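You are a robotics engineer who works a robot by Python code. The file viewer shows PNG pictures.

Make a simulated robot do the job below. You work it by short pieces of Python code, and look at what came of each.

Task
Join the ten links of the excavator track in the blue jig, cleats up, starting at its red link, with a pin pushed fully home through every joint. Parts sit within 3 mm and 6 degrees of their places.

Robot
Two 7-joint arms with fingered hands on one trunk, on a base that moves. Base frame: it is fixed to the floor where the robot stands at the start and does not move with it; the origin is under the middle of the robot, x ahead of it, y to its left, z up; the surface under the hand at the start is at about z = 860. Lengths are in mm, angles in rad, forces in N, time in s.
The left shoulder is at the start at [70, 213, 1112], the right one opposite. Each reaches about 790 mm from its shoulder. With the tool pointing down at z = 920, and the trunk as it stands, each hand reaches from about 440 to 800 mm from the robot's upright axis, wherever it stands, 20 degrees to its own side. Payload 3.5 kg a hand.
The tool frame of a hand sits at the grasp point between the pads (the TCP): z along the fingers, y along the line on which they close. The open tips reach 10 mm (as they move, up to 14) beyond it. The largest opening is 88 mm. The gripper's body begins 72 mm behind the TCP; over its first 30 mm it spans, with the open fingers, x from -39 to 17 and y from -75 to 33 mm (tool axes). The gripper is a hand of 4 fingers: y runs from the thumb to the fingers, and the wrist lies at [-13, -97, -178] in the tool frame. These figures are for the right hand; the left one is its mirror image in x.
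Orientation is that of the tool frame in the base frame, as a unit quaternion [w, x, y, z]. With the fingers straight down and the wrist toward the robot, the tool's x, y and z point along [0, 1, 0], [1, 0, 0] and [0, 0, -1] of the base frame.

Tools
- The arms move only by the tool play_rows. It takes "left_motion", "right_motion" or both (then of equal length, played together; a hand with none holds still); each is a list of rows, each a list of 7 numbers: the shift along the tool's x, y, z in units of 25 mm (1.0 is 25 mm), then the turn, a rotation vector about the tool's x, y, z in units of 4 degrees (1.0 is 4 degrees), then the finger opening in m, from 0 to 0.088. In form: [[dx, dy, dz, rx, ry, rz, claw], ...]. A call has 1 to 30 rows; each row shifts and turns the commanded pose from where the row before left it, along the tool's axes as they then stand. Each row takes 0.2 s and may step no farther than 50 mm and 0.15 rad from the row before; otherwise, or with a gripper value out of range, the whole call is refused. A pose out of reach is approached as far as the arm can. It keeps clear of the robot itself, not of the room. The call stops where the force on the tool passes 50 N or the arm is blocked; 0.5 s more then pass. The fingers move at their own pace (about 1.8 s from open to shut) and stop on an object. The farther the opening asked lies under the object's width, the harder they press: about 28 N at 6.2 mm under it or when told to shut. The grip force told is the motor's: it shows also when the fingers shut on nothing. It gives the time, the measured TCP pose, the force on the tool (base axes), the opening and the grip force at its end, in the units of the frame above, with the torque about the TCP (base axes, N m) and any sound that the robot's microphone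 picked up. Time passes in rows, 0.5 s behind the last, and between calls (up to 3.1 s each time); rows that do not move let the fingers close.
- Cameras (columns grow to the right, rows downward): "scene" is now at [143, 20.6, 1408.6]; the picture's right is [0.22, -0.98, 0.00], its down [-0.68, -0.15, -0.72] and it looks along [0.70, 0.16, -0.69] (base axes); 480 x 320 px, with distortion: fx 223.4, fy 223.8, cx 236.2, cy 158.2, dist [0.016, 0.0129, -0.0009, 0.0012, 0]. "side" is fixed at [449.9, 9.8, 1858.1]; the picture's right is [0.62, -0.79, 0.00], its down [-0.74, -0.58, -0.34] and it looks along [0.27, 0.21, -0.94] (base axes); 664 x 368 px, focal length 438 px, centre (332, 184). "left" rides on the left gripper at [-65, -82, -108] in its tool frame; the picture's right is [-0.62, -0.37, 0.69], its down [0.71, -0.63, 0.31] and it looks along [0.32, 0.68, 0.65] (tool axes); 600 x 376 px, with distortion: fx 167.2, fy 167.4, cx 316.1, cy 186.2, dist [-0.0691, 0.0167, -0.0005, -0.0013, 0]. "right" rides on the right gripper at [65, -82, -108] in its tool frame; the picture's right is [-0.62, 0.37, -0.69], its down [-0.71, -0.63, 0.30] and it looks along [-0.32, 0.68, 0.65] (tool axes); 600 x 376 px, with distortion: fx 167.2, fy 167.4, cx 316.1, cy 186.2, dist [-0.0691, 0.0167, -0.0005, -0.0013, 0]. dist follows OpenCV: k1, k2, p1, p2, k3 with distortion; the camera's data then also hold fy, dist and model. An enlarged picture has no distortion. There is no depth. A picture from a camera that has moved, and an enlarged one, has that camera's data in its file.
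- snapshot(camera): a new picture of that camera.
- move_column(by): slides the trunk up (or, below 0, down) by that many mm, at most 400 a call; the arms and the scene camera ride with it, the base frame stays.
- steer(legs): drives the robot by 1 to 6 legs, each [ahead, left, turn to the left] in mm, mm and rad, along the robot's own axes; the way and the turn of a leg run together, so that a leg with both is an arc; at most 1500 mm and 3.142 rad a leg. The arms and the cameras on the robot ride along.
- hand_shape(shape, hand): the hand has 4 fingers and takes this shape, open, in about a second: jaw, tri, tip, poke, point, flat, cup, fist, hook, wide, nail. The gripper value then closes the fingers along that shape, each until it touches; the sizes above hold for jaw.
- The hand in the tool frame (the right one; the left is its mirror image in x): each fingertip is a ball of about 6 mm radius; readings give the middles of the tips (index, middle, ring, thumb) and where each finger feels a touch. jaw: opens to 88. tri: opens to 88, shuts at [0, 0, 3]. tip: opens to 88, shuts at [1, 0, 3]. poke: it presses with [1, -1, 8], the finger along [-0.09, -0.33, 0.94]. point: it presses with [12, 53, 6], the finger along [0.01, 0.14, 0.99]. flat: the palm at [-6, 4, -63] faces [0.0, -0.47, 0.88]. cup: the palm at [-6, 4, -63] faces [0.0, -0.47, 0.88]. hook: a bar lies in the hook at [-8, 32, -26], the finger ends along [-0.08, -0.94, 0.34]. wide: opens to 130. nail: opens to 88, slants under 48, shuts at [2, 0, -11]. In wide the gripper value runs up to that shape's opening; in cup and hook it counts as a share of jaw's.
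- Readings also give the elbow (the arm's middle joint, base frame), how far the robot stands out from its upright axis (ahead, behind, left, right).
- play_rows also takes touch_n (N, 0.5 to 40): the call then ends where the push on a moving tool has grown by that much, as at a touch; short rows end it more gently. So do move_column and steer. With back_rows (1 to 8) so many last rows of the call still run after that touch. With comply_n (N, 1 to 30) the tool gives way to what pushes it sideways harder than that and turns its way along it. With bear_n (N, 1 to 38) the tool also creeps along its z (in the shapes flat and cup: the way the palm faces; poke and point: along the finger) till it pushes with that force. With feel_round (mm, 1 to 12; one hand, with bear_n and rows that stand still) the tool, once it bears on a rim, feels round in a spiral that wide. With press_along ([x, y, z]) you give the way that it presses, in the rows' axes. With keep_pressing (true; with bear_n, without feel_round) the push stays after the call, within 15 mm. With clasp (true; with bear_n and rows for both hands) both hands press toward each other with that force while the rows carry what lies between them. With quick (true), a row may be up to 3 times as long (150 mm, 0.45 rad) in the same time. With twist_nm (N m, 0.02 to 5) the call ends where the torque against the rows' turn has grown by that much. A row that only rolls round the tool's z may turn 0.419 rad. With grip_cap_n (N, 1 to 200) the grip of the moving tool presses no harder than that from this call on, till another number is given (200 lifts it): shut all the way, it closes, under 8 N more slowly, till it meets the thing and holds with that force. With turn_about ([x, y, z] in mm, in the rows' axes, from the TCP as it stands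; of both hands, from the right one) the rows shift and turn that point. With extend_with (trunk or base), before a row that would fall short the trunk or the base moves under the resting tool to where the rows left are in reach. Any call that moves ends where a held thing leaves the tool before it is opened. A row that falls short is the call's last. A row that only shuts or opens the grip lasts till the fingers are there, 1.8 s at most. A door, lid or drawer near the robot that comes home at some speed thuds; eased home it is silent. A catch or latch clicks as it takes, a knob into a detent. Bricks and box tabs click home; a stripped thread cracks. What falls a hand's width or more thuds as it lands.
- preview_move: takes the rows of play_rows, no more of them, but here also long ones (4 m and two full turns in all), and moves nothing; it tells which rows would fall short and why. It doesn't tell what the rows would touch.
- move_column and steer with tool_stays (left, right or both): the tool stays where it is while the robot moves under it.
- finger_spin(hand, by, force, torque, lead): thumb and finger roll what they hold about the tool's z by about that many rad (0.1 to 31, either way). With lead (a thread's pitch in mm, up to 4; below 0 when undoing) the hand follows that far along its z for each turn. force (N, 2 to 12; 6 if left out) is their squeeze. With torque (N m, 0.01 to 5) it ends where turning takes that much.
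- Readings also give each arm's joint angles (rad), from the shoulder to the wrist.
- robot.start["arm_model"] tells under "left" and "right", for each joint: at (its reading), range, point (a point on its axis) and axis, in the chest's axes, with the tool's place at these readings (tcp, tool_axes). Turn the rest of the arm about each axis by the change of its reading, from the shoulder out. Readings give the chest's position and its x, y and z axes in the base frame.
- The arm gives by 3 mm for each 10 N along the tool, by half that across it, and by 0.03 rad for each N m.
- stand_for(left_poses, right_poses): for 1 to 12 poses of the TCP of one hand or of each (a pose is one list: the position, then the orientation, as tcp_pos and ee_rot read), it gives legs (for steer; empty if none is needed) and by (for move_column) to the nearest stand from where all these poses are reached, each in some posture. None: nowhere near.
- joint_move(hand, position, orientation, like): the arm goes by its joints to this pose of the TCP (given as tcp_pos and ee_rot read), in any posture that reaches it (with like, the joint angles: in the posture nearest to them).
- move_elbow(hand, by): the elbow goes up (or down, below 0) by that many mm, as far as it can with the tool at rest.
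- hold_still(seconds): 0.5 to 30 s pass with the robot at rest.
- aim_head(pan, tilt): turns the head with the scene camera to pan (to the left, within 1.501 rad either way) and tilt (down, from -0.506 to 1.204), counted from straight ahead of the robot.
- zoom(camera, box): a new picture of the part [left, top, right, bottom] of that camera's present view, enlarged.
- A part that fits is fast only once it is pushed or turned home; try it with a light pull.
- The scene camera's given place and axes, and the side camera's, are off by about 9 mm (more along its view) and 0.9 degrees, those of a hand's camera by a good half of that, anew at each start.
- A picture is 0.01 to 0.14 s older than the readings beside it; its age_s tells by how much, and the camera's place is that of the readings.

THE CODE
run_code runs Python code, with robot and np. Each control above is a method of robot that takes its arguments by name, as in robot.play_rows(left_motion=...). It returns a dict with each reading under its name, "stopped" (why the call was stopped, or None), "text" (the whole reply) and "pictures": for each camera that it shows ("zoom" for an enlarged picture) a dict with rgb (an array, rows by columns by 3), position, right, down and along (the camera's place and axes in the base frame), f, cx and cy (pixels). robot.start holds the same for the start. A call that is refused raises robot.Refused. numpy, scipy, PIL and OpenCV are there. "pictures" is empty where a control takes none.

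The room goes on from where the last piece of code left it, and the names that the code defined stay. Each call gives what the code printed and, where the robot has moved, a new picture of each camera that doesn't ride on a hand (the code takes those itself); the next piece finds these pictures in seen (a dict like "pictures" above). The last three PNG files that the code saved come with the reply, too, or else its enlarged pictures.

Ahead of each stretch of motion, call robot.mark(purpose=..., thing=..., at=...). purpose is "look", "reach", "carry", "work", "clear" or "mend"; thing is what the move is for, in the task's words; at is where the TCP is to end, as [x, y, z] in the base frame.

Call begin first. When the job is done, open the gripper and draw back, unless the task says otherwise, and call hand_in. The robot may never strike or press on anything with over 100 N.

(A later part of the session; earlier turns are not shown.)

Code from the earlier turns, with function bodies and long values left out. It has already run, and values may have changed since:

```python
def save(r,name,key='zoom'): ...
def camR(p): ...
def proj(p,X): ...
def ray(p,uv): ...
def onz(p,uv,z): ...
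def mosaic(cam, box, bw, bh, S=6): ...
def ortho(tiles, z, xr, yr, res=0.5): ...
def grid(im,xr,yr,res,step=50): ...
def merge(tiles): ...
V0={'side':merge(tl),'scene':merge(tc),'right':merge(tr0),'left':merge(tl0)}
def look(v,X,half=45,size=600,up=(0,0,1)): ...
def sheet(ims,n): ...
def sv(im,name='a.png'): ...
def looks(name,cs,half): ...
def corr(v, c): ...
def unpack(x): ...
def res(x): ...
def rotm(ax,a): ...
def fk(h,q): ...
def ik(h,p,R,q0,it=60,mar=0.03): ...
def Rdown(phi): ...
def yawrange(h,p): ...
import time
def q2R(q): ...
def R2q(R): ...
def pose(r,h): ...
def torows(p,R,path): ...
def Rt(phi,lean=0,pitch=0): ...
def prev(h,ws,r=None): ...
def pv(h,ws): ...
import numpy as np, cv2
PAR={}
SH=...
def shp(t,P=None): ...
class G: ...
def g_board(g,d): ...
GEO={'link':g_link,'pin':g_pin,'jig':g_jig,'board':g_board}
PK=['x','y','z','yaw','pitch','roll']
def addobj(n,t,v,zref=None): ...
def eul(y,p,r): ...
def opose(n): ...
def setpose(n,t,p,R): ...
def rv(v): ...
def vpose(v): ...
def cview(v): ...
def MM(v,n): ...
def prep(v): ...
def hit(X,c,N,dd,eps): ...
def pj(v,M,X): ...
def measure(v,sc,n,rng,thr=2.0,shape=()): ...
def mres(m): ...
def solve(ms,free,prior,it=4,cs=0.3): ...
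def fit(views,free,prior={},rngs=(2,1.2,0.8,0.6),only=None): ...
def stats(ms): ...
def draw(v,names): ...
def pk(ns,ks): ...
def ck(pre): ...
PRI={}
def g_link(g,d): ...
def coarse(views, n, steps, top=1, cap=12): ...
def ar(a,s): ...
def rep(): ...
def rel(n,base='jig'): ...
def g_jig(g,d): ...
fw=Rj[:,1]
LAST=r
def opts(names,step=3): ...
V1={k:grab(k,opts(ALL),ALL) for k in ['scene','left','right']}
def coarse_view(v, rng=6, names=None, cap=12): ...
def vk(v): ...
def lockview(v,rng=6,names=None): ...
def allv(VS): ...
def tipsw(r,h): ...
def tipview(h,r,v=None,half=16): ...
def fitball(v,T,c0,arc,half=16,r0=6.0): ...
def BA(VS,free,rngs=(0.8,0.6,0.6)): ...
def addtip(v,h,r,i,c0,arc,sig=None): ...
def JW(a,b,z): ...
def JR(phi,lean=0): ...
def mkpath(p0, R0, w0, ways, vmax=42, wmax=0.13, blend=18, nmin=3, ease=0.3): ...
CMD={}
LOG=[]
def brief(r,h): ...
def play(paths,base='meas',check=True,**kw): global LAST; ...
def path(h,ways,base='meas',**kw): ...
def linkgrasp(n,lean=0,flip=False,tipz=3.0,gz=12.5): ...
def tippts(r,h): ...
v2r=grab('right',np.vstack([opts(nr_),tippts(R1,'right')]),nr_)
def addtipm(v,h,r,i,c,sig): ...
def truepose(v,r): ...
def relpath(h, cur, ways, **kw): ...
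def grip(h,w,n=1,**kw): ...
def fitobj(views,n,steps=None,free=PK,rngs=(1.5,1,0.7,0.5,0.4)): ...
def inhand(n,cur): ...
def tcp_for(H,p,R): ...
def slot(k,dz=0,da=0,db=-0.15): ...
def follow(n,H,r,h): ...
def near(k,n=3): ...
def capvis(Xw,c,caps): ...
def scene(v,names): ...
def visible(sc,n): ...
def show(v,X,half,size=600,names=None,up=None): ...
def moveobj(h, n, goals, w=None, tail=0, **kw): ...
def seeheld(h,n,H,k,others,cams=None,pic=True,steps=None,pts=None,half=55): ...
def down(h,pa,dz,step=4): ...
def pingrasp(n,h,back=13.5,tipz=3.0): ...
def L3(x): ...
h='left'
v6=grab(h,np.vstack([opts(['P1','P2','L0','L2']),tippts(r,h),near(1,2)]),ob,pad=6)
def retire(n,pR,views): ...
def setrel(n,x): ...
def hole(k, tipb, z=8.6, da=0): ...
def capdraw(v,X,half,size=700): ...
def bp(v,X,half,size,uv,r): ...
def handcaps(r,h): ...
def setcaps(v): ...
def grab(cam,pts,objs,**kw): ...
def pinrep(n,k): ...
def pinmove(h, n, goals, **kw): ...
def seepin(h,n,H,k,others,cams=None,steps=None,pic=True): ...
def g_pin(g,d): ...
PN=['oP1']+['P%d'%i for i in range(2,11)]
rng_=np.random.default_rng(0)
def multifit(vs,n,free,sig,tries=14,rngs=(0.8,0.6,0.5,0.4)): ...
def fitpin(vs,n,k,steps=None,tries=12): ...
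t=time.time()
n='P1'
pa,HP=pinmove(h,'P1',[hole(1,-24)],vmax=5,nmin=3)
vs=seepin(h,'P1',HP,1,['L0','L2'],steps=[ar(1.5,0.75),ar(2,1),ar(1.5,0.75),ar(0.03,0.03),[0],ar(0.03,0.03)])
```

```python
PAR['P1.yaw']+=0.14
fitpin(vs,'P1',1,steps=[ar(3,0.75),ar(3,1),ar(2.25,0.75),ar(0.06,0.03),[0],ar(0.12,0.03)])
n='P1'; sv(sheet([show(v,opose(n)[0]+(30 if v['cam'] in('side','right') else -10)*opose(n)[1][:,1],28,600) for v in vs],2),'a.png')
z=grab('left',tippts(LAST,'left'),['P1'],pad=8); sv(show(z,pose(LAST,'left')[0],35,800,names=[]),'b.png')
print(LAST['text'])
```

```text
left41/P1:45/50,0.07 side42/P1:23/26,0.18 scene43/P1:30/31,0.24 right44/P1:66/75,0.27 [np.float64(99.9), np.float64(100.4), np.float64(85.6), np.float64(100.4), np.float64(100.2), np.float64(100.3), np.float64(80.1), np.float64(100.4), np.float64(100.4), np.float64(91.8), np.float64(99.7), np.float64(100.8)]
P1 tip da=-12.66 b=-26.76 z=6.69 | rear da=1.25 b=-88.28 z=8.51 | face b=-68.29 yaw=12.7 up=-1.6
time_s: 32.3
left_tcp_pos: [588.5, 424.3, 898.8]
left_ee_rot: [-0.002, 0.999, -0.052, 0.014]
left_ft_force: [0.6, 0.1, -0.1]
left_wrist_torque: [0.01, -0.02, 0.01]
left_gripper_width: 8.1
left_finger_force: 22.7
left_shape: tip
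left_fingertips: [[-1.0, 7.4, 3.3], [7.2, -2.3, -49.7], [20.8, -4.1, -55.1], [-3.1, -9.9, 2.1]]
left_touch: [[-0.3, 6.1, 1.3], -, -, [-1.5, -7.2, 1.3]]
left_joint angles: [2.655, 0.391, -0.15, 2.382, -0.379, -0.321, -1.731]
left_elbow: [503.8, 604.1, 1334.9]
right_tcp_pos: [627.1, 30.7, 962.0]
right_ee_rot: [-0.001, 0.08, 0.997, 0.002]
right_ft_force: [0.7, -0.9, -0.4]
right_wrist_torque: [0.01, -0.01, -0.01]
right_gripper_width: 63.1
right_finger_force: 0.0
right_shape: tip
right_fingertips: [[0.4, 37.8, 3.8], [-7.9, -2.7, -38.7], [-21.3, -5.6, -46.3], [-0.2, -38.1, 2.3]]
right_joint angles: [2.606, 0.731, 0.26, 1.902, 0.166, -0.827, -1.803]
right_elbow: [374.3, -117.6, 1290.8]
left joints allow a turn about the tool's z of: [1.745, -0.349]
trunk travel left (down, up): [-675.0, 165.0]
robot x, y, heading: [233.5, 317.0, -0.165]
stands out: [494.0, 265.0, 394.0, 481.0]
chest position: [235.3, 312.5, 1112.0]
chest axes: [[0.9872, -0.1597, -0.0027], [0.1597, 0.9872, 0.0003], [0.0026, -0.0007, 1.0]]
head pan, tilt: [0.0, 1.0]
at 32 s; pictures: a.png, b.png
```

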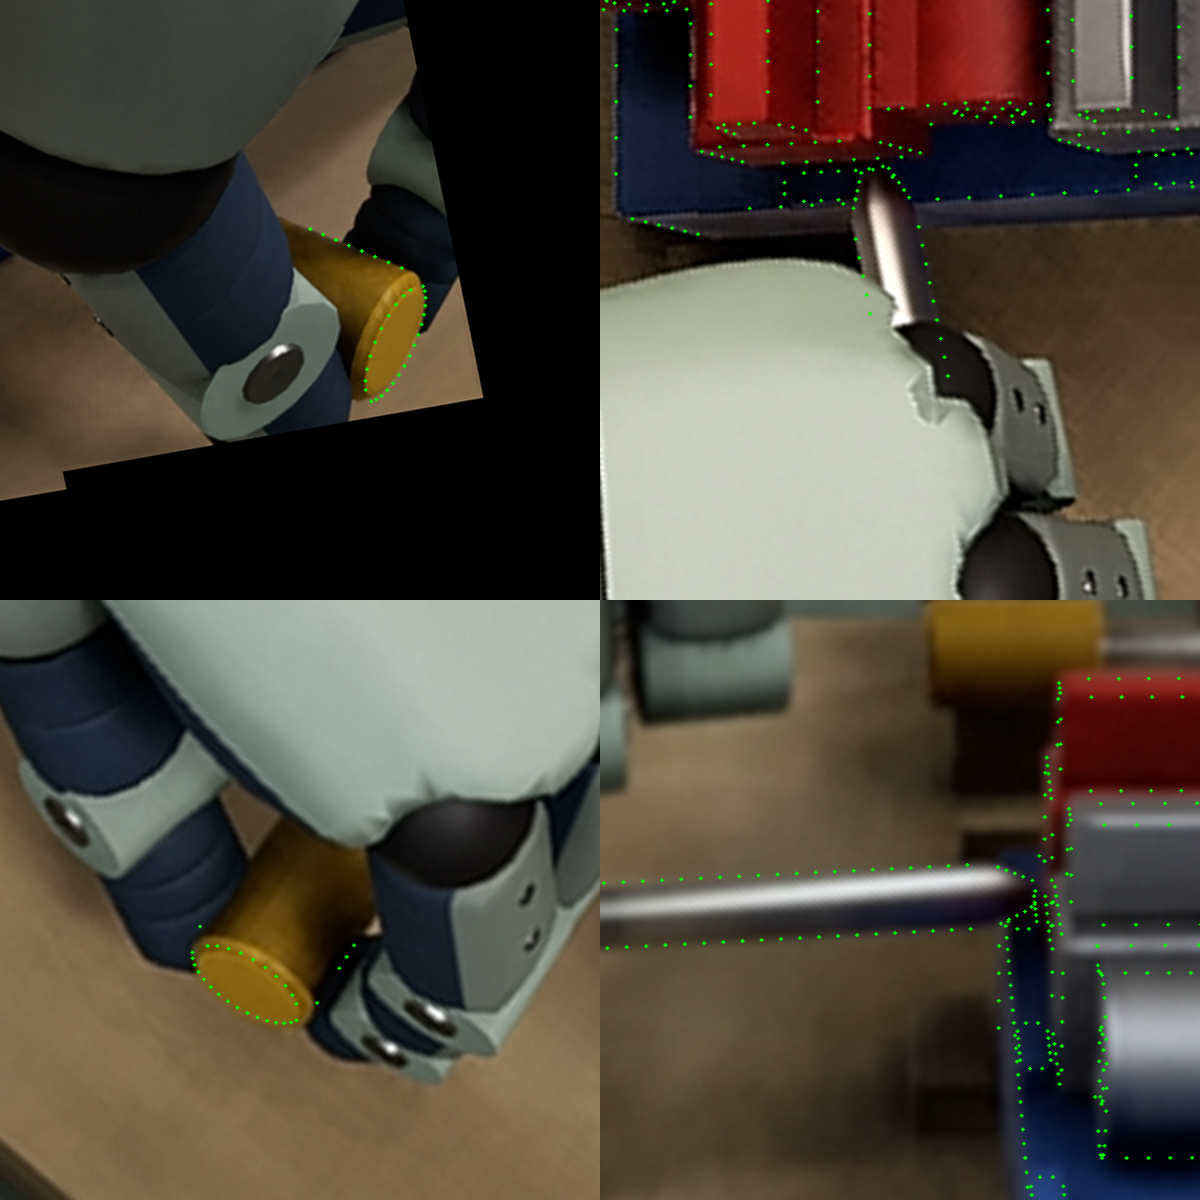

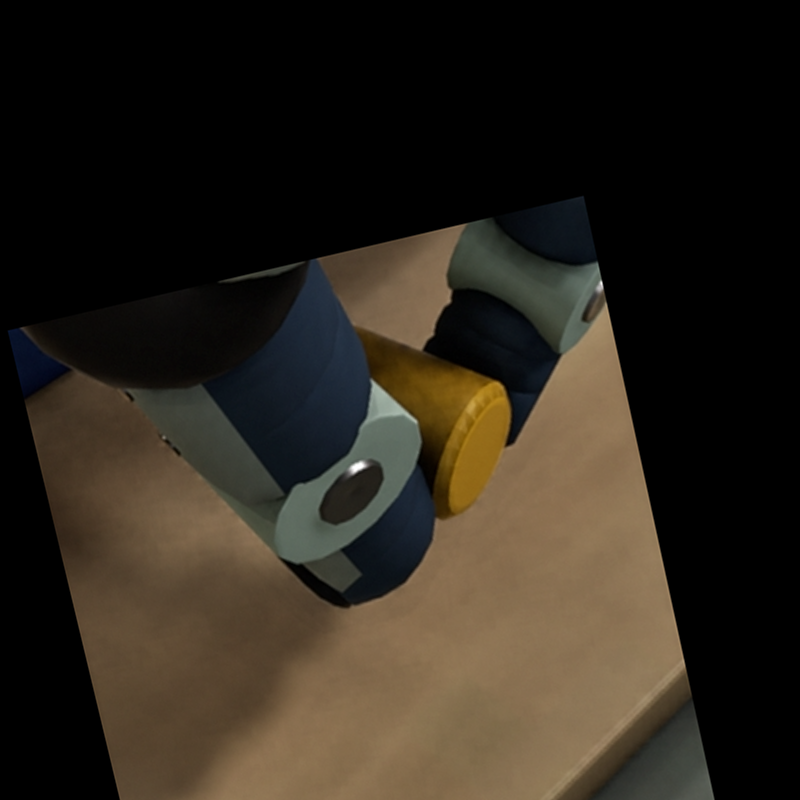

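```python
pa,HP=pinmove(h,'P1',[hole(1,-26)],vmax=8,wmax=0.08,nmin=3)
robot.mark(purpose='mend',thing='pin',at=L3(pa[-1][0]))
r=play({h:pa},base='cmd')
vs=seepin(h,'P1',HP,1,['L0','L2'],steps=[ar(2.25,0.75),ar(2,1),ar(2.25,0.75),ar(0.06,0.03),[0],ar(0.24,0.03)])
```

```text
left t=33.7 stop=None tcp(jig)=[ 18.5 -81.7   9. ] F(jig)=[0.4 0.4 0. ] T=[-0.01 -0.03  0.01] w=8.0 grip=21.9 tips=[[-1.0, 7.4, 3.3], [-1.7, -10.6, 2.3]] err=[-1.  -1.7 -0.2] [-0.33  0.32  0.12]
   >> ['left_touch: [[-1.4, 5.6, 2.3], -, -, [-0.7, -6.5, 1.5]]', "left joints allow a turn about the tool's z of: [1.571, -0.524]"]
left46/P1:44/45,0.08 side47/P1:30/37,0.21 scene48/P1:34/37,0.20 right49/P1:81/87,0.23 [np.float64(115.7), np.float64(114.4), np.float64(95.7), np.float64(115.8), np.float64(110.8), np.float64(115.1), np.float64(112.9), np.float64(77.0), np.float64(115.6), np.float64(100.9), np.float64(115.4), np.float64(116.0)]
P1 tip da=2.66 b=-25.31 z=9.12 | rear da=-0.36 b=-88.33 z=8.59 | face b=-67.86 yaw=-2.7 up=0.5
at 34 s; pictures: scene, side, a.png
```

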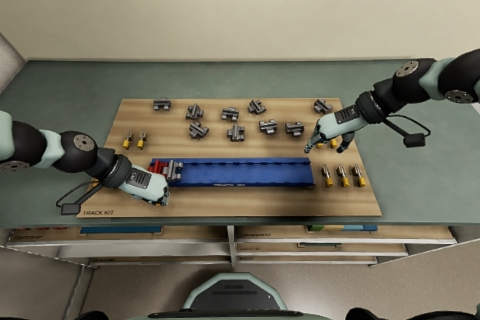

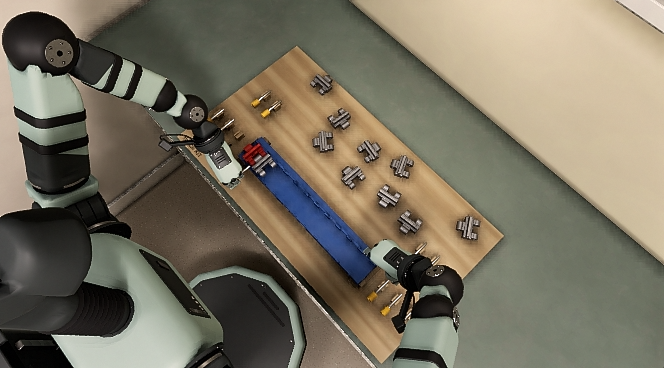

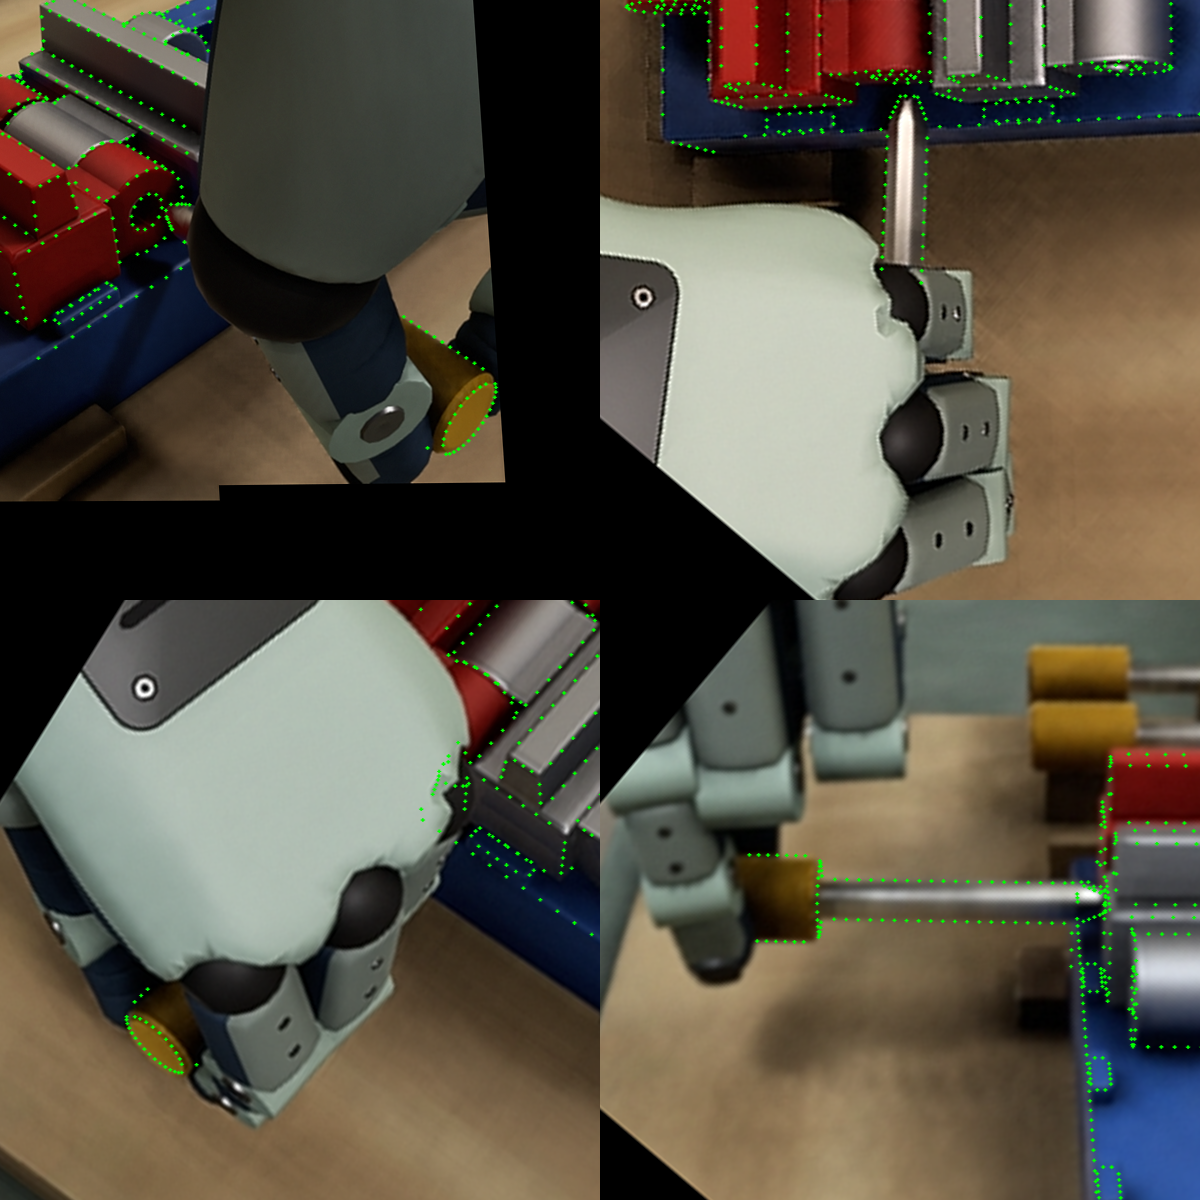

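```python
for i in range(2):
    r=robot.hold_still(seconds=1.0); LAST=r; print(brief(r,h), r.get('left_touch'))
    v2=[]
    for j,c in enumerate([h,'side','right']):
        v=grab(c,opts(['P1']),['P1','jig','L0','L2'],pad=6); src_=[x for x in vs if x['cam']==c][0]
        for a,b in zip(vk(v),vk(src_)): PAR[a]=PAR[b]
        v2.append(v)
    fitpin(v2,'P1',1,steps=[ar(1.5,0.75),ar(1,1),ar(1.5,0.75),ar(0.03,0.03),[0],ar(0.18,0.03)],tries=4)
```

```text
left t=34.7 stop=None tcp(jig)=[ 18.4 -81.8   9.1] F(jig)=[ 0.5 -0.3 -0.8] T=[-0.01 -0.   -0.03] w=8.0 grip=22.5 tips=[[-1.0, 7.4, 3.3], [2.7, -9.0, 1.1]] err=[-1.1 -1.8 -0.1] [-0.21  0.44  0.01] [[0.5, 5.5, 2.4], None, None, [2.5, -6.8, 1.4]]
left50/P1:20/30,0.13 side51/P1:33/40,0.28 right52/P1:67/88,0.16 [np.float64(69.8), np.float64(62.3), np.float64(72.2), np.float64(50.5)]
P1 tip da=15.11 b=-25.68 z=8.99 | rear da=-1.45 b=-86.56 z=9.38 | face b=-66.78 yaw=-15.2 up=-0.4
left t=35.7 stop=None tcp(jig)=[ 18.5 -81.9   9.1] F(jig)=[-0.6 -0.1  0.5] T=[-0.01 -0.03  0.01] w=8.0 grip=22.6 tips=[[-2.7, 8.2, 2.7], [0.9, -9.9, 1.4]] err=[-1.  -1.9 -0.1] [-0.21  0.44  0.01] [[-0.4, 5.5, 1.3], None, None, [0.4, -6.4, 0.0]]
left53/P1:28/28,0.12 side54/P1:36/41,0.09 right55/P1:67/89,0.17 [np.float64(87.2), np.float64(87.1), np.float64(71.8), np.float64(71.4)]
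P1 tip da=20.53 b=-28.28 z=9.75 | rear da=-2.14 b=-87.16 z=9.08 | face b=-68.03 yaw=-21.1 up=0.6
at 36 s; pictures: scene, side, 468_zoom.png, 470_zoom.png, 472_zoom.png
```

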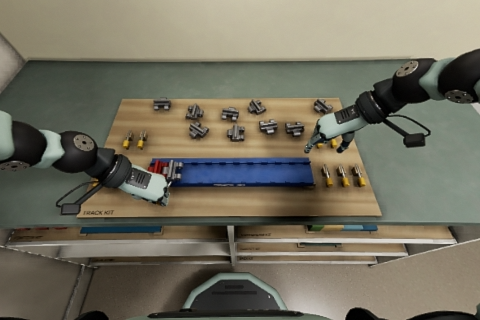

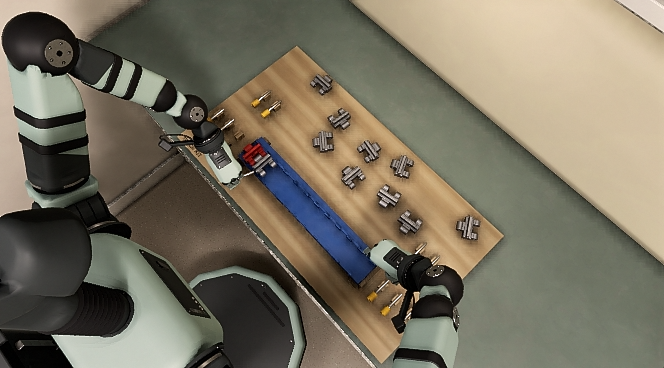

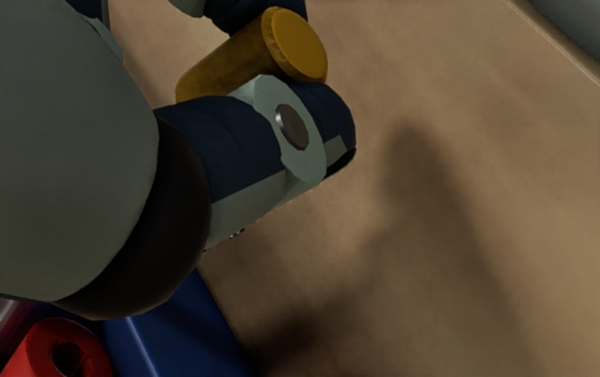

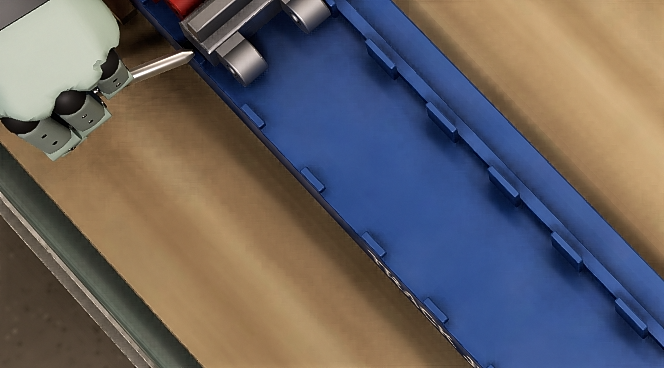

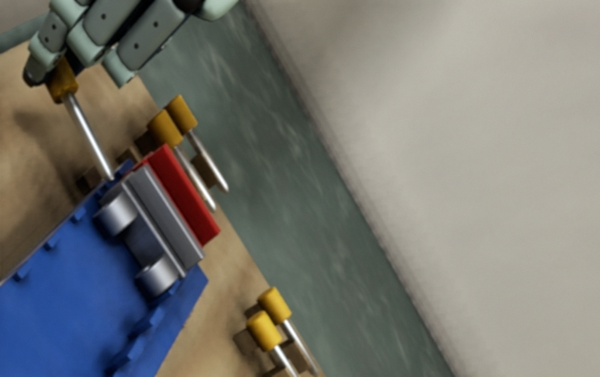

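```python
Rj=opose('jig')[1]; pc,Rc=CMD[h]
robot.mark(purpose='mend',thing='pin',at=L3(pc-5*Rj[:,1]))
pa=[(pc-5*Rj[:,1]*min(1,(i+1)/2),Rc,0.003) for i in range(5)]
r=play({h:pa},base='cmd',check=False,grip_cap_n=6)
PAR['P1.x']-=5*Rj[0,1]; PAR['P1.y']-=5*Rj[1,1]
def quickpin(n,k,vs,yawr=0.45,cams=('side','right')):
    v2=[]
    for c in cams:
        p,R=opose(n); pts=np.vstack([opts([n]),p+45*fw+25*Rj[:,0],p+45*fw-25*Rj[:,0]])
        v=grab(c,pts,[n,'jig','L0','L2'],pad=6); src_=[x for x in vs if x['cam']==c][0]
        for a,b in zip(vk(v),vk(src_)): PAR[a]=PAR[b]
        v2.append(v)
    # search about the pinch
    best=None; p,R=opose(n); c=p-13.5*R[:,1]; res_=[]
    for y in np.arange(-yawr,yawr+.01,0.15):
        R2=rv([0,0,y])@Rj; setpose(n,'pin',c+13.5*R2[:,1],R2)
        coarse(v2,n,[ar(3,1),ar(2,1),ar(2,1),ar(0.06,0.03),[0],ar(0.09,0.03)],cap=4)
        ms,out=multifit(v2,n,('x','y','z','yaw','roll'),(0.5,0.5,0.5,0.012,0.012),2); res_.append((max(out),opose(n)))
    b=max(res_,key=lambda x:x[0]); setpose(n,'pin',*b[1]); pinrep(n,k); return v2
v2=quickpin('P1',1,vs)
for i in range(3):
    r=robot.hold_still(seconds=1.0); LAST=r; print(brief(r,h), r.get('left_touch'))
    v2=quickpin('P1',1,vs)
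sv(sheet([show(v,opose('P1')[0]+15*fw,45,600) for v in v2],2),'a.png')
```

```text
left t=37.0 stop=None tcp(jig)=[ 18.5 -85.2   8.5] F(jig)=[-1.   0.1  0.4] T=[-0.03 -0.01  0.  ] w=7.7 grip=6.6 tips=[[-0.9, 9.5, 4.4], [-3.4, -10.9, 1.9]] err=[-1.  -0.3 -0.7] [-0.21  0.32  0.  ]
   >> ['left_touch: [[-0.9, 5.9, 1.9], -, -, [-2.1, -5.9, 1.6]]', "left joints allow a turn about the tool's z of: [1.571, -0.349]"]
P1 tip da=1.18 b=-30.76 z=8.20 | rear da=0.15 b=-93.85 z=8.43 | face b=-73.35 yaw=-0.9 up=-0.2
left t=38.0 stop=None tcp(jig)=[ 18.4 -85.3   8.5] F(jig)=[1.  0.8 0. ] T=[0.04 0.01 0.  ] w=7.2 grip=6.0 tips=[[-0.9, 9.5, 4.4], [-0.8, -11.4, 2.2]] err=[-1.1 -0.3 -0.7] [-0.21  0.44  0.01] [[-0.5, 5.8, 1.5], None, None, [-1.9, -5.3, 2.2]]
P1 tip da=3.67 b=-30.47 z=8.33 | rear da=-0.46 b=-93.44 z=8.32 | face b=-72.98 yaw=-3.7 up=0.0
left t=39.0 stop=None tcp(jig)=[ 18.4 -85.2   8.5] F(jig)=[ 0.4 -0.4  0.2] T=[-0.01 -0.    0.  ] w=7.1 grip=6.4 tips=[[-0.9, 9.5, 4.4], [-0.8, -11.4, 2.2]] err=[-1.1 -0.2 -0.7] [-0.21  0.44  0.01] [[-1.3, 6.5, 2.8], None, None, [-1.2, -5.6, 1.8]]
P1 tip da=5.60 b=-30.33 z=8.54 | rear da=-0.84 b=-93.10 z=8.35 | face b=-72.71 yaw=-5.9 up=0.2
left t=40.0 stop=None tcp(jig)=[ 18.4 -85.2   8.5] F(jig)=[ 0.  -0.1 -0.7] T=[-0.02 -0.01 -0.03] w=8.2 grip=5.7 tips=[[-1.5, 9.1, 3.2], [0.0, -10.8, 1.7]] err=[-1.1 -0.2 -0.7] [-0.21  0.44  0.01] [[-0.6, 5.8, 1.9], None, None, [-0.1, -7.1, 1.8]]
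P1 tip da=10.81 b=-30.38 z=8.90 | rear da=-0.36 b=-92.48 z=9.08 | face b=-72.30 yaw=-10.2 up=-0.2
at 40 s; pictures: scene, side, a.png
```

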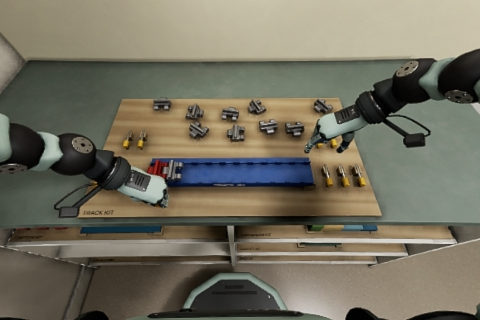

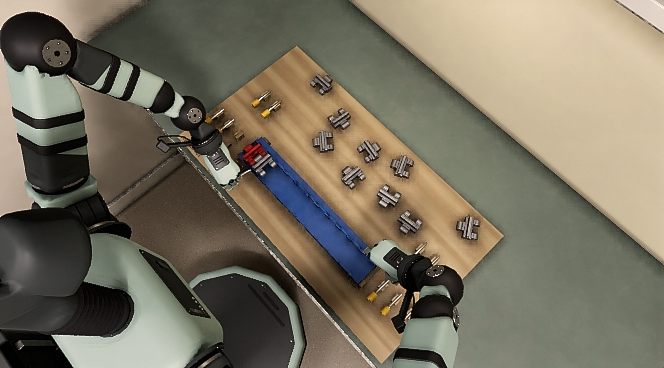

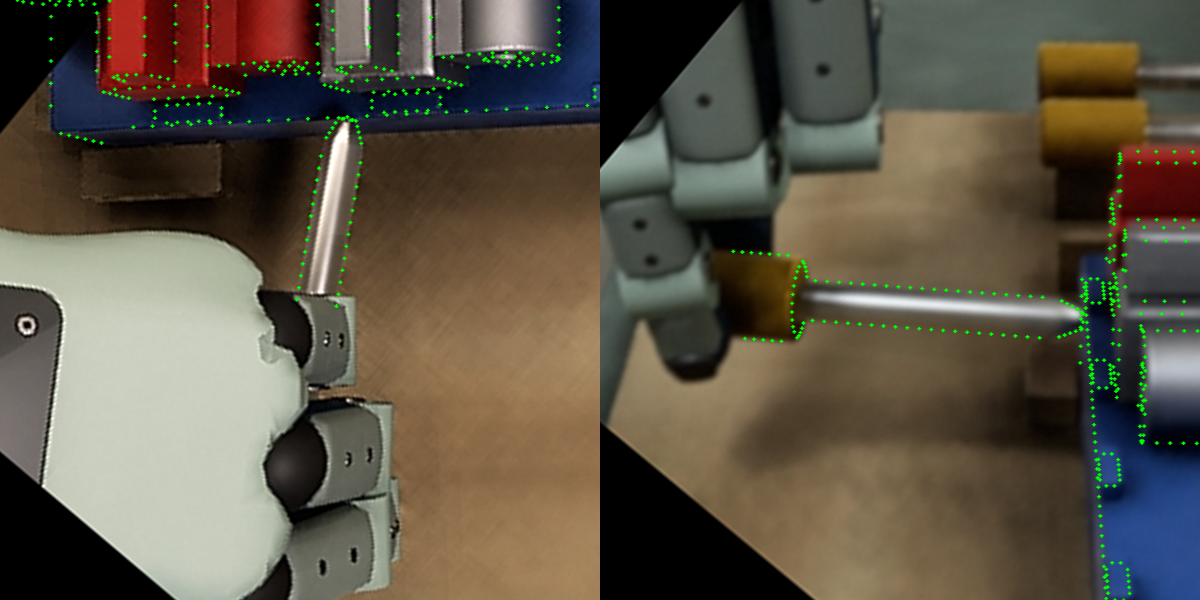

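```python
pa,HP=pinmove(h,'P1',[hole(1,-26)],vmax=8,wmax=0.1,nmin=3)
robot.mark(purpose='mend',thing='pin',at=L3(pa[-1][0]))
r=play({h:pa},base='cmd',check=False)
follow('P1',HP,r,h); v2=quickpin('P1',1,vs,yawr=0.3)
sv(sheet([show(v,opose('P1')[0]+15*fw,45,600) for v in v2],2),'a.png')
```

```text
left t=41.1 stop=None tcp(jig)=[ 17.4 -83.1   7.9] F(jig)=[-0.5  0.7 -1. ] T=[-0.    0.02  0.01] w=8.2 grip=5.7 tips=[[-1.5, 9.1, 3.2], [0.0, -10.8, 1.7]] err=[-1.1 -1.5 -0.9] [-0.19 -0.09  0.19]
   >> ['left_touch: [[-0.1, 6.2, 1.8], -, -, [0.7, -7.0, 2.4]]', "left joints allow a turn about the tool's z of: [1.745, -0.349]"]
P1 tip da=0.02 b=-26.43 z=8.26 | rear da=-1.06 b=-89.52 z=7.46 | face b=-69.02 yaw=-1.0 up=0.7
at 41 s; pictures: scene, side, a.png
```

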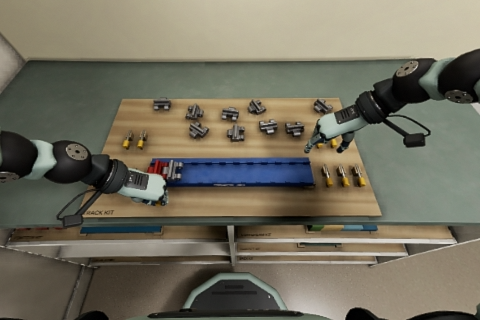

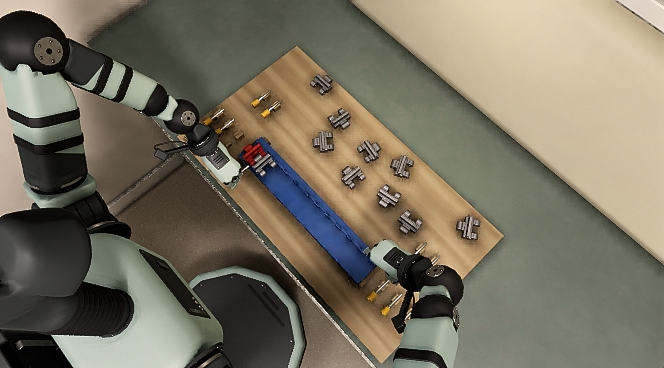

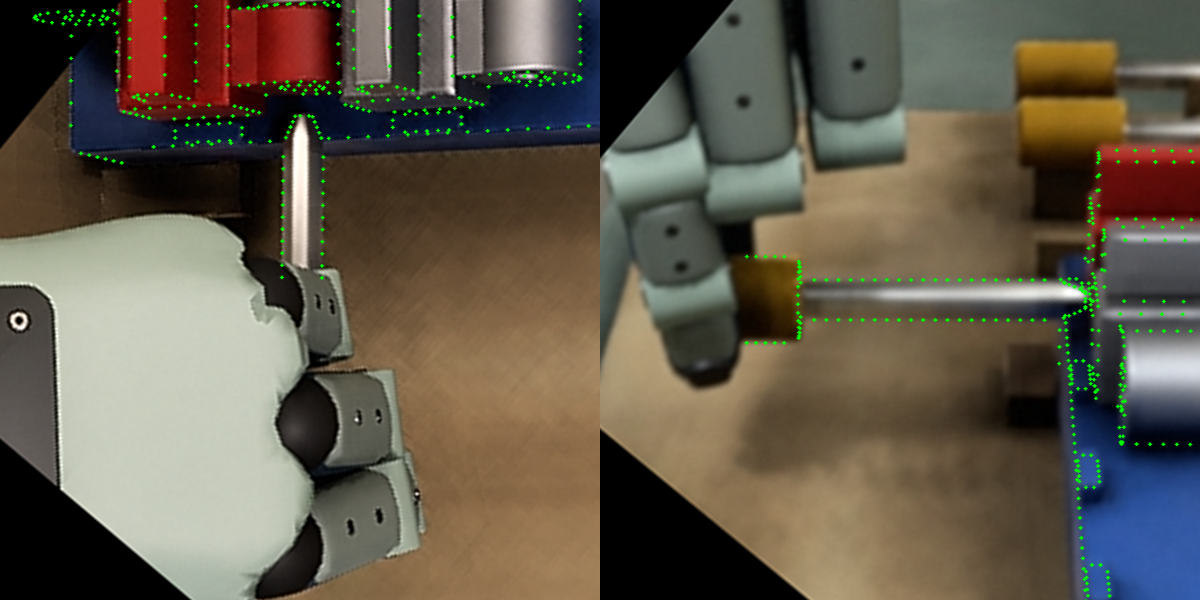

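```python
pc,Rc=CMD[h]
offs=[(0,4,0.3),(0.2,8,0.4),(0.6,13,0.8),(0.9,18,1.0),(0.9,23,1.0),(0.9,28,1.0),(0.9,33,1.0),(0.9,38,1.0)]
pa=[(pc+Rj@np.array(o),Rc,0.003) for o in offs]
robot.mark(purpose='work',thing='pin',at=L3(pc+Rj@[0.9,47,1]))
r=play({h:pa},base='cmd',check=False,touch_n=5)
follow('P1',(lambda c:(c[1].T@(opose('P1')[0]-c[0]),c[1].T@opose('P1')[1]))(pose(LOG[-2],h)),r,h); print(rel('P1'))
vs=[grab(c,np.vstack([opts(['P1','L0','L2']),near(1,1)]),['P1','jig','L0','L2'],pad=6) for c in (h,'side','scene','right')]
for v in vs: lockview(v,3,names=['jig','L0'])
fitpin(vs,'P1',1,steps=[ar(1.5,0.75),ar(5,1),ar(1.5,0.75),[0],[0],ar(0.03,0.03)],tries=4)
sv(sheet([show(v,JW(18,-25,8),45,600) for v in vs],2),'a.png')
```

```text
left t=43.1 stop=None tcp(jig)=[ 18.1 -45.3   9. ] F(jig)=[-0.7 -0.3 -0.8] T=[0.02 0.   0.01] w=9.4 grip=5.9 tips=[[-1.5, 9.1, 3.2], [0.0, -10.8, 1.7]] err=[-1.4 -1.7 -0.8] [-0.29 -0.22  0.18]
   >> ['left_touch: [[-1.3, 5.2, 1.7], -, -, [0.8, -6.8, 0.4]]', "left joints allow a turn about the tool's z of: [1.571, -0.698]"]
[ 17.959 -31.21    8.793  -0.989  -0.203   0.626]
left66/P1:37/37,0.05 scene68/P1:36/38,0.25 right69/P1:22/28,0.54 [np.float64(56.3), np.float64(56.0), np.float64(49.7), np.float64(59.0)]
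P1 tip da=0.07 b=12.48 z=7.30 | rear da=0.87 b=-50.60 z=8.55 | face b=-30.11 yaw=0.7 up=-1.1
at 43 s; pictures: scene, side, a.png
```

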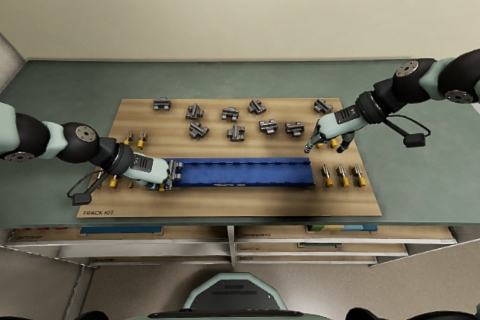

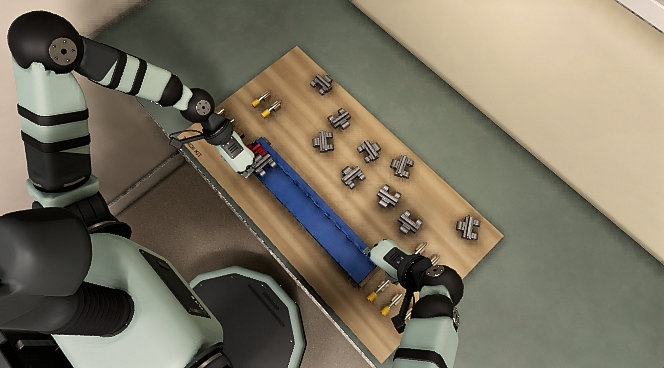

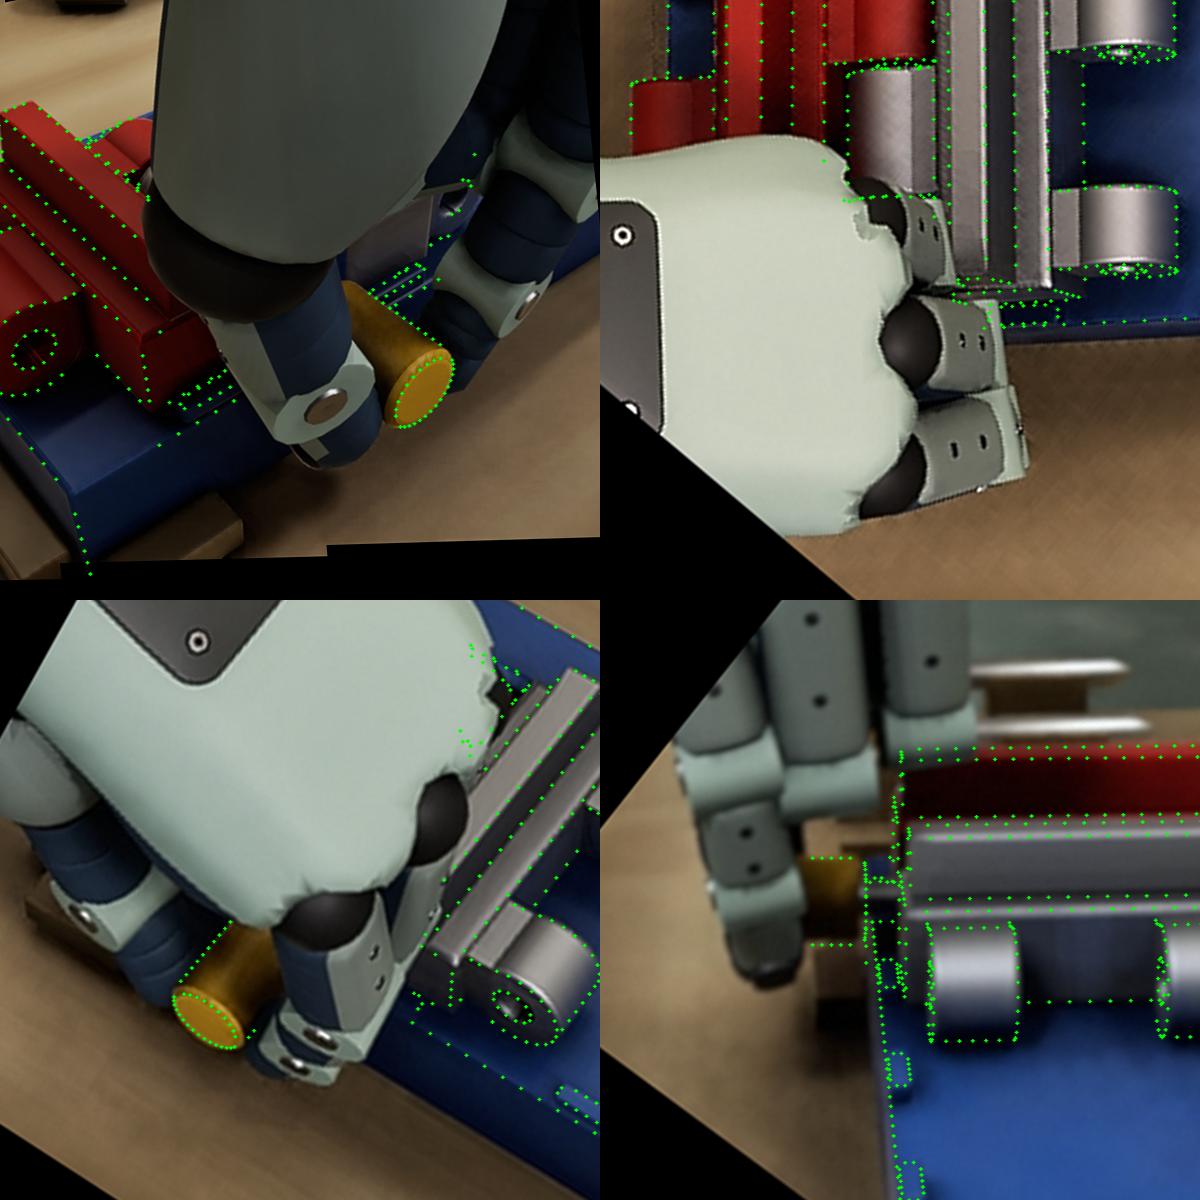

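```python
def tri(vuv):
    A=np.zeros((3,3));b=np.zeros(3)
    for p,uv in vuv:
        d=ray(p,[uv])[0]; M=np.eye(3)-np.outer(d,d); A+=M; b+=M@p['position']
    X=np.linalg.solve(A,b); pj_,Rj=opose('jig'); return Rj.T@(X-pj_),[proj(p,X)[0]-uv for p,uv in vuv]
LS=[look(cview(v),JW(18,-25,8),45,600,up=tuple(fw) if v['cam']=='side' else (0,0,1)) for v in vs]
print('middle hinge',tri([(LS[1],(385,340)),(LS[3],(230,198))]))
print('middle screw',tri([(LS[1],(381,342)),(LS[3],(219,102))]))
print('ring hinge',tri([(LS[1],(342,243)),(LS[3],(332,135))]))
print('index PIP',tri([(LS[1],(410,430)),(LS[3],(132,180))]))
```

```text
middle hinge (array([ 42.309, -35.244,  32.269]), [array([0.317, 4.437]), array([ 4.554, -0.66 ])])
middle screw (array([ 48.432, -37.098,  48.083]), [array([0.158, 2.254]), array([ 2.332, -0.334])])
ring hinge (array([ 38.894, -21.262,  40.205]), [array([0.035, 0.869]), array([ 0.886, -0.119])])
index PIP (array([ 48.268, -48.962,  37.014]), [array([0.383, 3.906]), array([ 4.052, -0.617])])
at 43 s; pictures: none, as the robot has not moved
```

```python
pc,Rc=CMD[h]; Rl=rv(Rj[:,0]*np.radians(8))
print(Rj.T@(Rl@Rc)[:,2])
c0=pc+Rc@[0,0,1.6]
def about(Rn,d): return (c0+Rj@np.array(d,float)-Rn@[0,0,1.6],Rn,0.003)
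pa=[about(rv(Rj[:,0]*np.radians(4))@Rc,(0,1,0)),about(Rl@Rc,(0,2,0))]+[about(Rl@Rc,(0,b,0)) for b in (3.5,5,6.5,8,9.5,11,12)]
r=play({h:pa},base='cmd',check=False,touch_n=14,grip_cap_n=18)
def seehome(h,n,k,others,guess=-23,cams=None):
    o='right' if h=='left' else 'left'
    setpose(n,'pin',JW(36*k-18,guess,8.5),opose('jig')[1])
    vs=[grab(c,np.vstack([opts([n]+others[-3:]),near(k,1)]),[n,'jig']+others,pad=6) for c in cams or (h,'scene',o)]
    for v in vs: lockview(v,3,names=['jig']+others)
    coarse(vs,n,[ar(1,0.5),ar(8,0.5),ar(1,0.5),[0],[0],[0]],cap=4)
    ms,out=multifit(vs,n,('x','y','z'),(0.4,0.4,0.4),3); print(stats(ms)); print(n,'face',rel(n)[:3]-[36*k-18,0,0])
    sv(sheet([show(v,JW(36*k-18,-28,8),32,600) for v in vs],len(vs)),'a.png'); return vs
vs=seehome(h,'P1',1,['L0','L2'])
```

```text
[-0.005  0.202 -0.979]
left t=45.2 stop=None tcp(jig)=[ 18.2 -35.2   9.1] F(jig)=[-0.5 -3.9 -1.6] T=[-0.05  0.06 -0.03] w=7.0 grip=18.1 tips=[[-1.0, 7.6, 3.4], [-1.6, -9.8, 2.2]] err=[-1.3 -3.4 -0.7] [-0.24  0.03  0.02]
   >> ['left_touch: [[-1.0, 5.3, 1.7], -, -, [-1.5, -6.1, 2.7]]', "left joints allow a turn about the tool's z of: [1.571, -0.524]"]
left70/P1:38/38,0.07 scene71/P1:29/30,0.41 right72/P1:11/13,0.22
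P1 face [  0.439 -21.703   9.198]
at 45 s; pictures: scene, side, a.png
```

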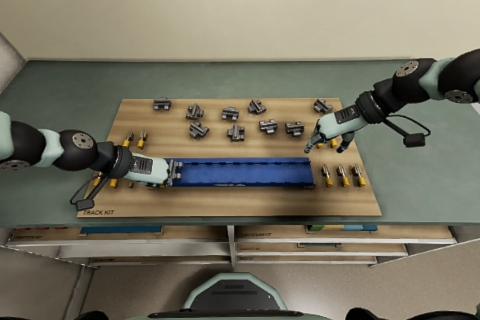

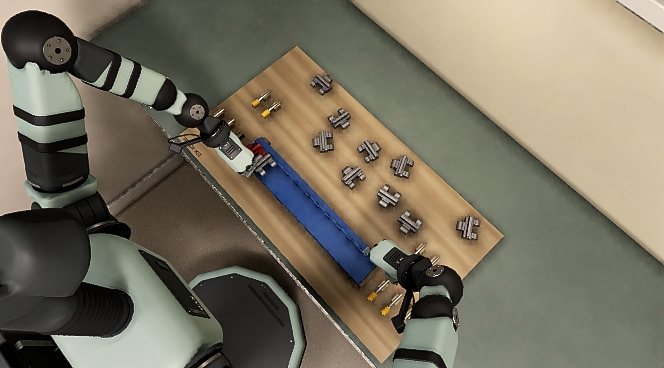

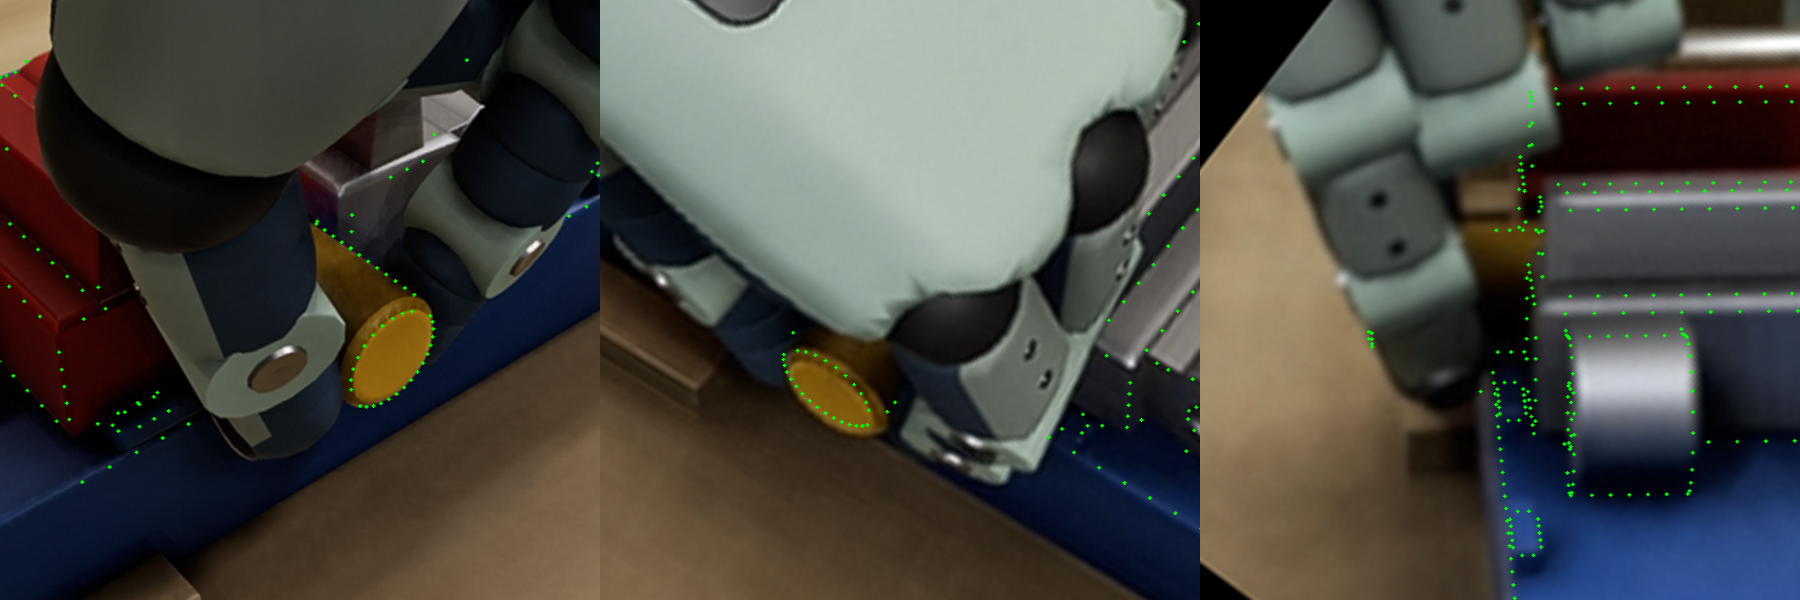

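```python
pc,Rc=CMD[h]
pa=[(pc+Rj@[0,b,0],Rc,0.003) for b in (1,2,3,4,5)]
r=play({h:pa},base='cmd',check=False,touch_n=9)
print(r['text'])
vs=seehome(h,'P1',1,['L0','L2'])
```

```text
left t=46.4 stop=None tcp(jig)=[ 18.4 -34.1   8.4] F(jig)=[  0.2 -10.9  -1.6] T=[-0.11 -0.01 -0.08] w=7.4 grip=18.6 tips=[[-1.0, 7.6, 3.4], [-1.6, -9.8, 2.2]] err=[-1.1 -7.3 -1.4] [-0.58 -0.09 -0.22]
   >> ['left_touch: [[-0.1, 5.9, 4.3], -, -, [-1.3, -6.1, 0.9]]', "left joints allow a turn about the tool's z of: [1.571, -0.698]"]
time_s: 46.4
left_tcp_pos: [636.2, 417.2, 898.3]
left_ee_rot: [0.007, 0.992, -0.077, 0.096]
left_ft_force: [-10.8, 1.6, -1.6]
left_wrist_torque: [0.01, 0.11, -0.08]
left_gripper_width: 7.4
left_finger_force: 18.6
left_shape: tip
left_fingertips: [[-1.0, 7.6, 3.4], [6.7, -1.5, -49.9], [20.8, -4.1, -55.1], [-1.6, -9.8, 2.2]]
left_touch: [[-0.1, 5.9, 4.3], -, -, [-1.3, -6.1, 0.9]]
left_joint angles: [2.604, 0.393, -0.112, 2.288, -0.41, -0.262, -1.827]
left_elbow: [514.4, 600.8, 1330.0]
right_tcp_pos: [625.7, 31.9, 961.4]
right_ee_rot: [-0.001, 0.08, 0.997, 0.002]
right_ft_force: [0.3, 1.0, 0.3]
right_wrist_torque: [0.01, 0.02, 0.01]
right_gripper_width: 63.1
right_finger_force: 0.0
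right_shape: tip
right_fingertips: [[0.4, 37.8, 3.8], [-7.9, -2.7, -38.7], [-21.3, -5.6, -46.3], [-0.2, -38.1, 2.3]]
right_joint angles: [2.601, 0.73, 0.262, 1.899, 0.164, -0.827, -1.803]
right_elbow: [374.0, -118.6, 1289.0]
left joints allow a turn about the tool's z of: [1.571, -0.698]
trunk travel left (down, up): [-675.0, 165.0]
robot x, y, heading: [233.5, 317.0, -0.165]
stands out: [493.0, 265.0, 393.0, 480.0]
chest position: [233.5, 313.3, 1111.5]
chest axes: [[0.9872, -0.1596, -0.0007], [0.1596, 0.9872, 0.0002], [0.0007, -0.0003, 1.0]]
head pan, tilt: [0.0, 1.0]
left73/P1:38/39,0.05 scene74/P1:23/29,0.33 right75/P1:12/15,0.31
P1 face [  0.256 -21.726   9.169]
at 46 s; pictures: scene, side, a.png
```

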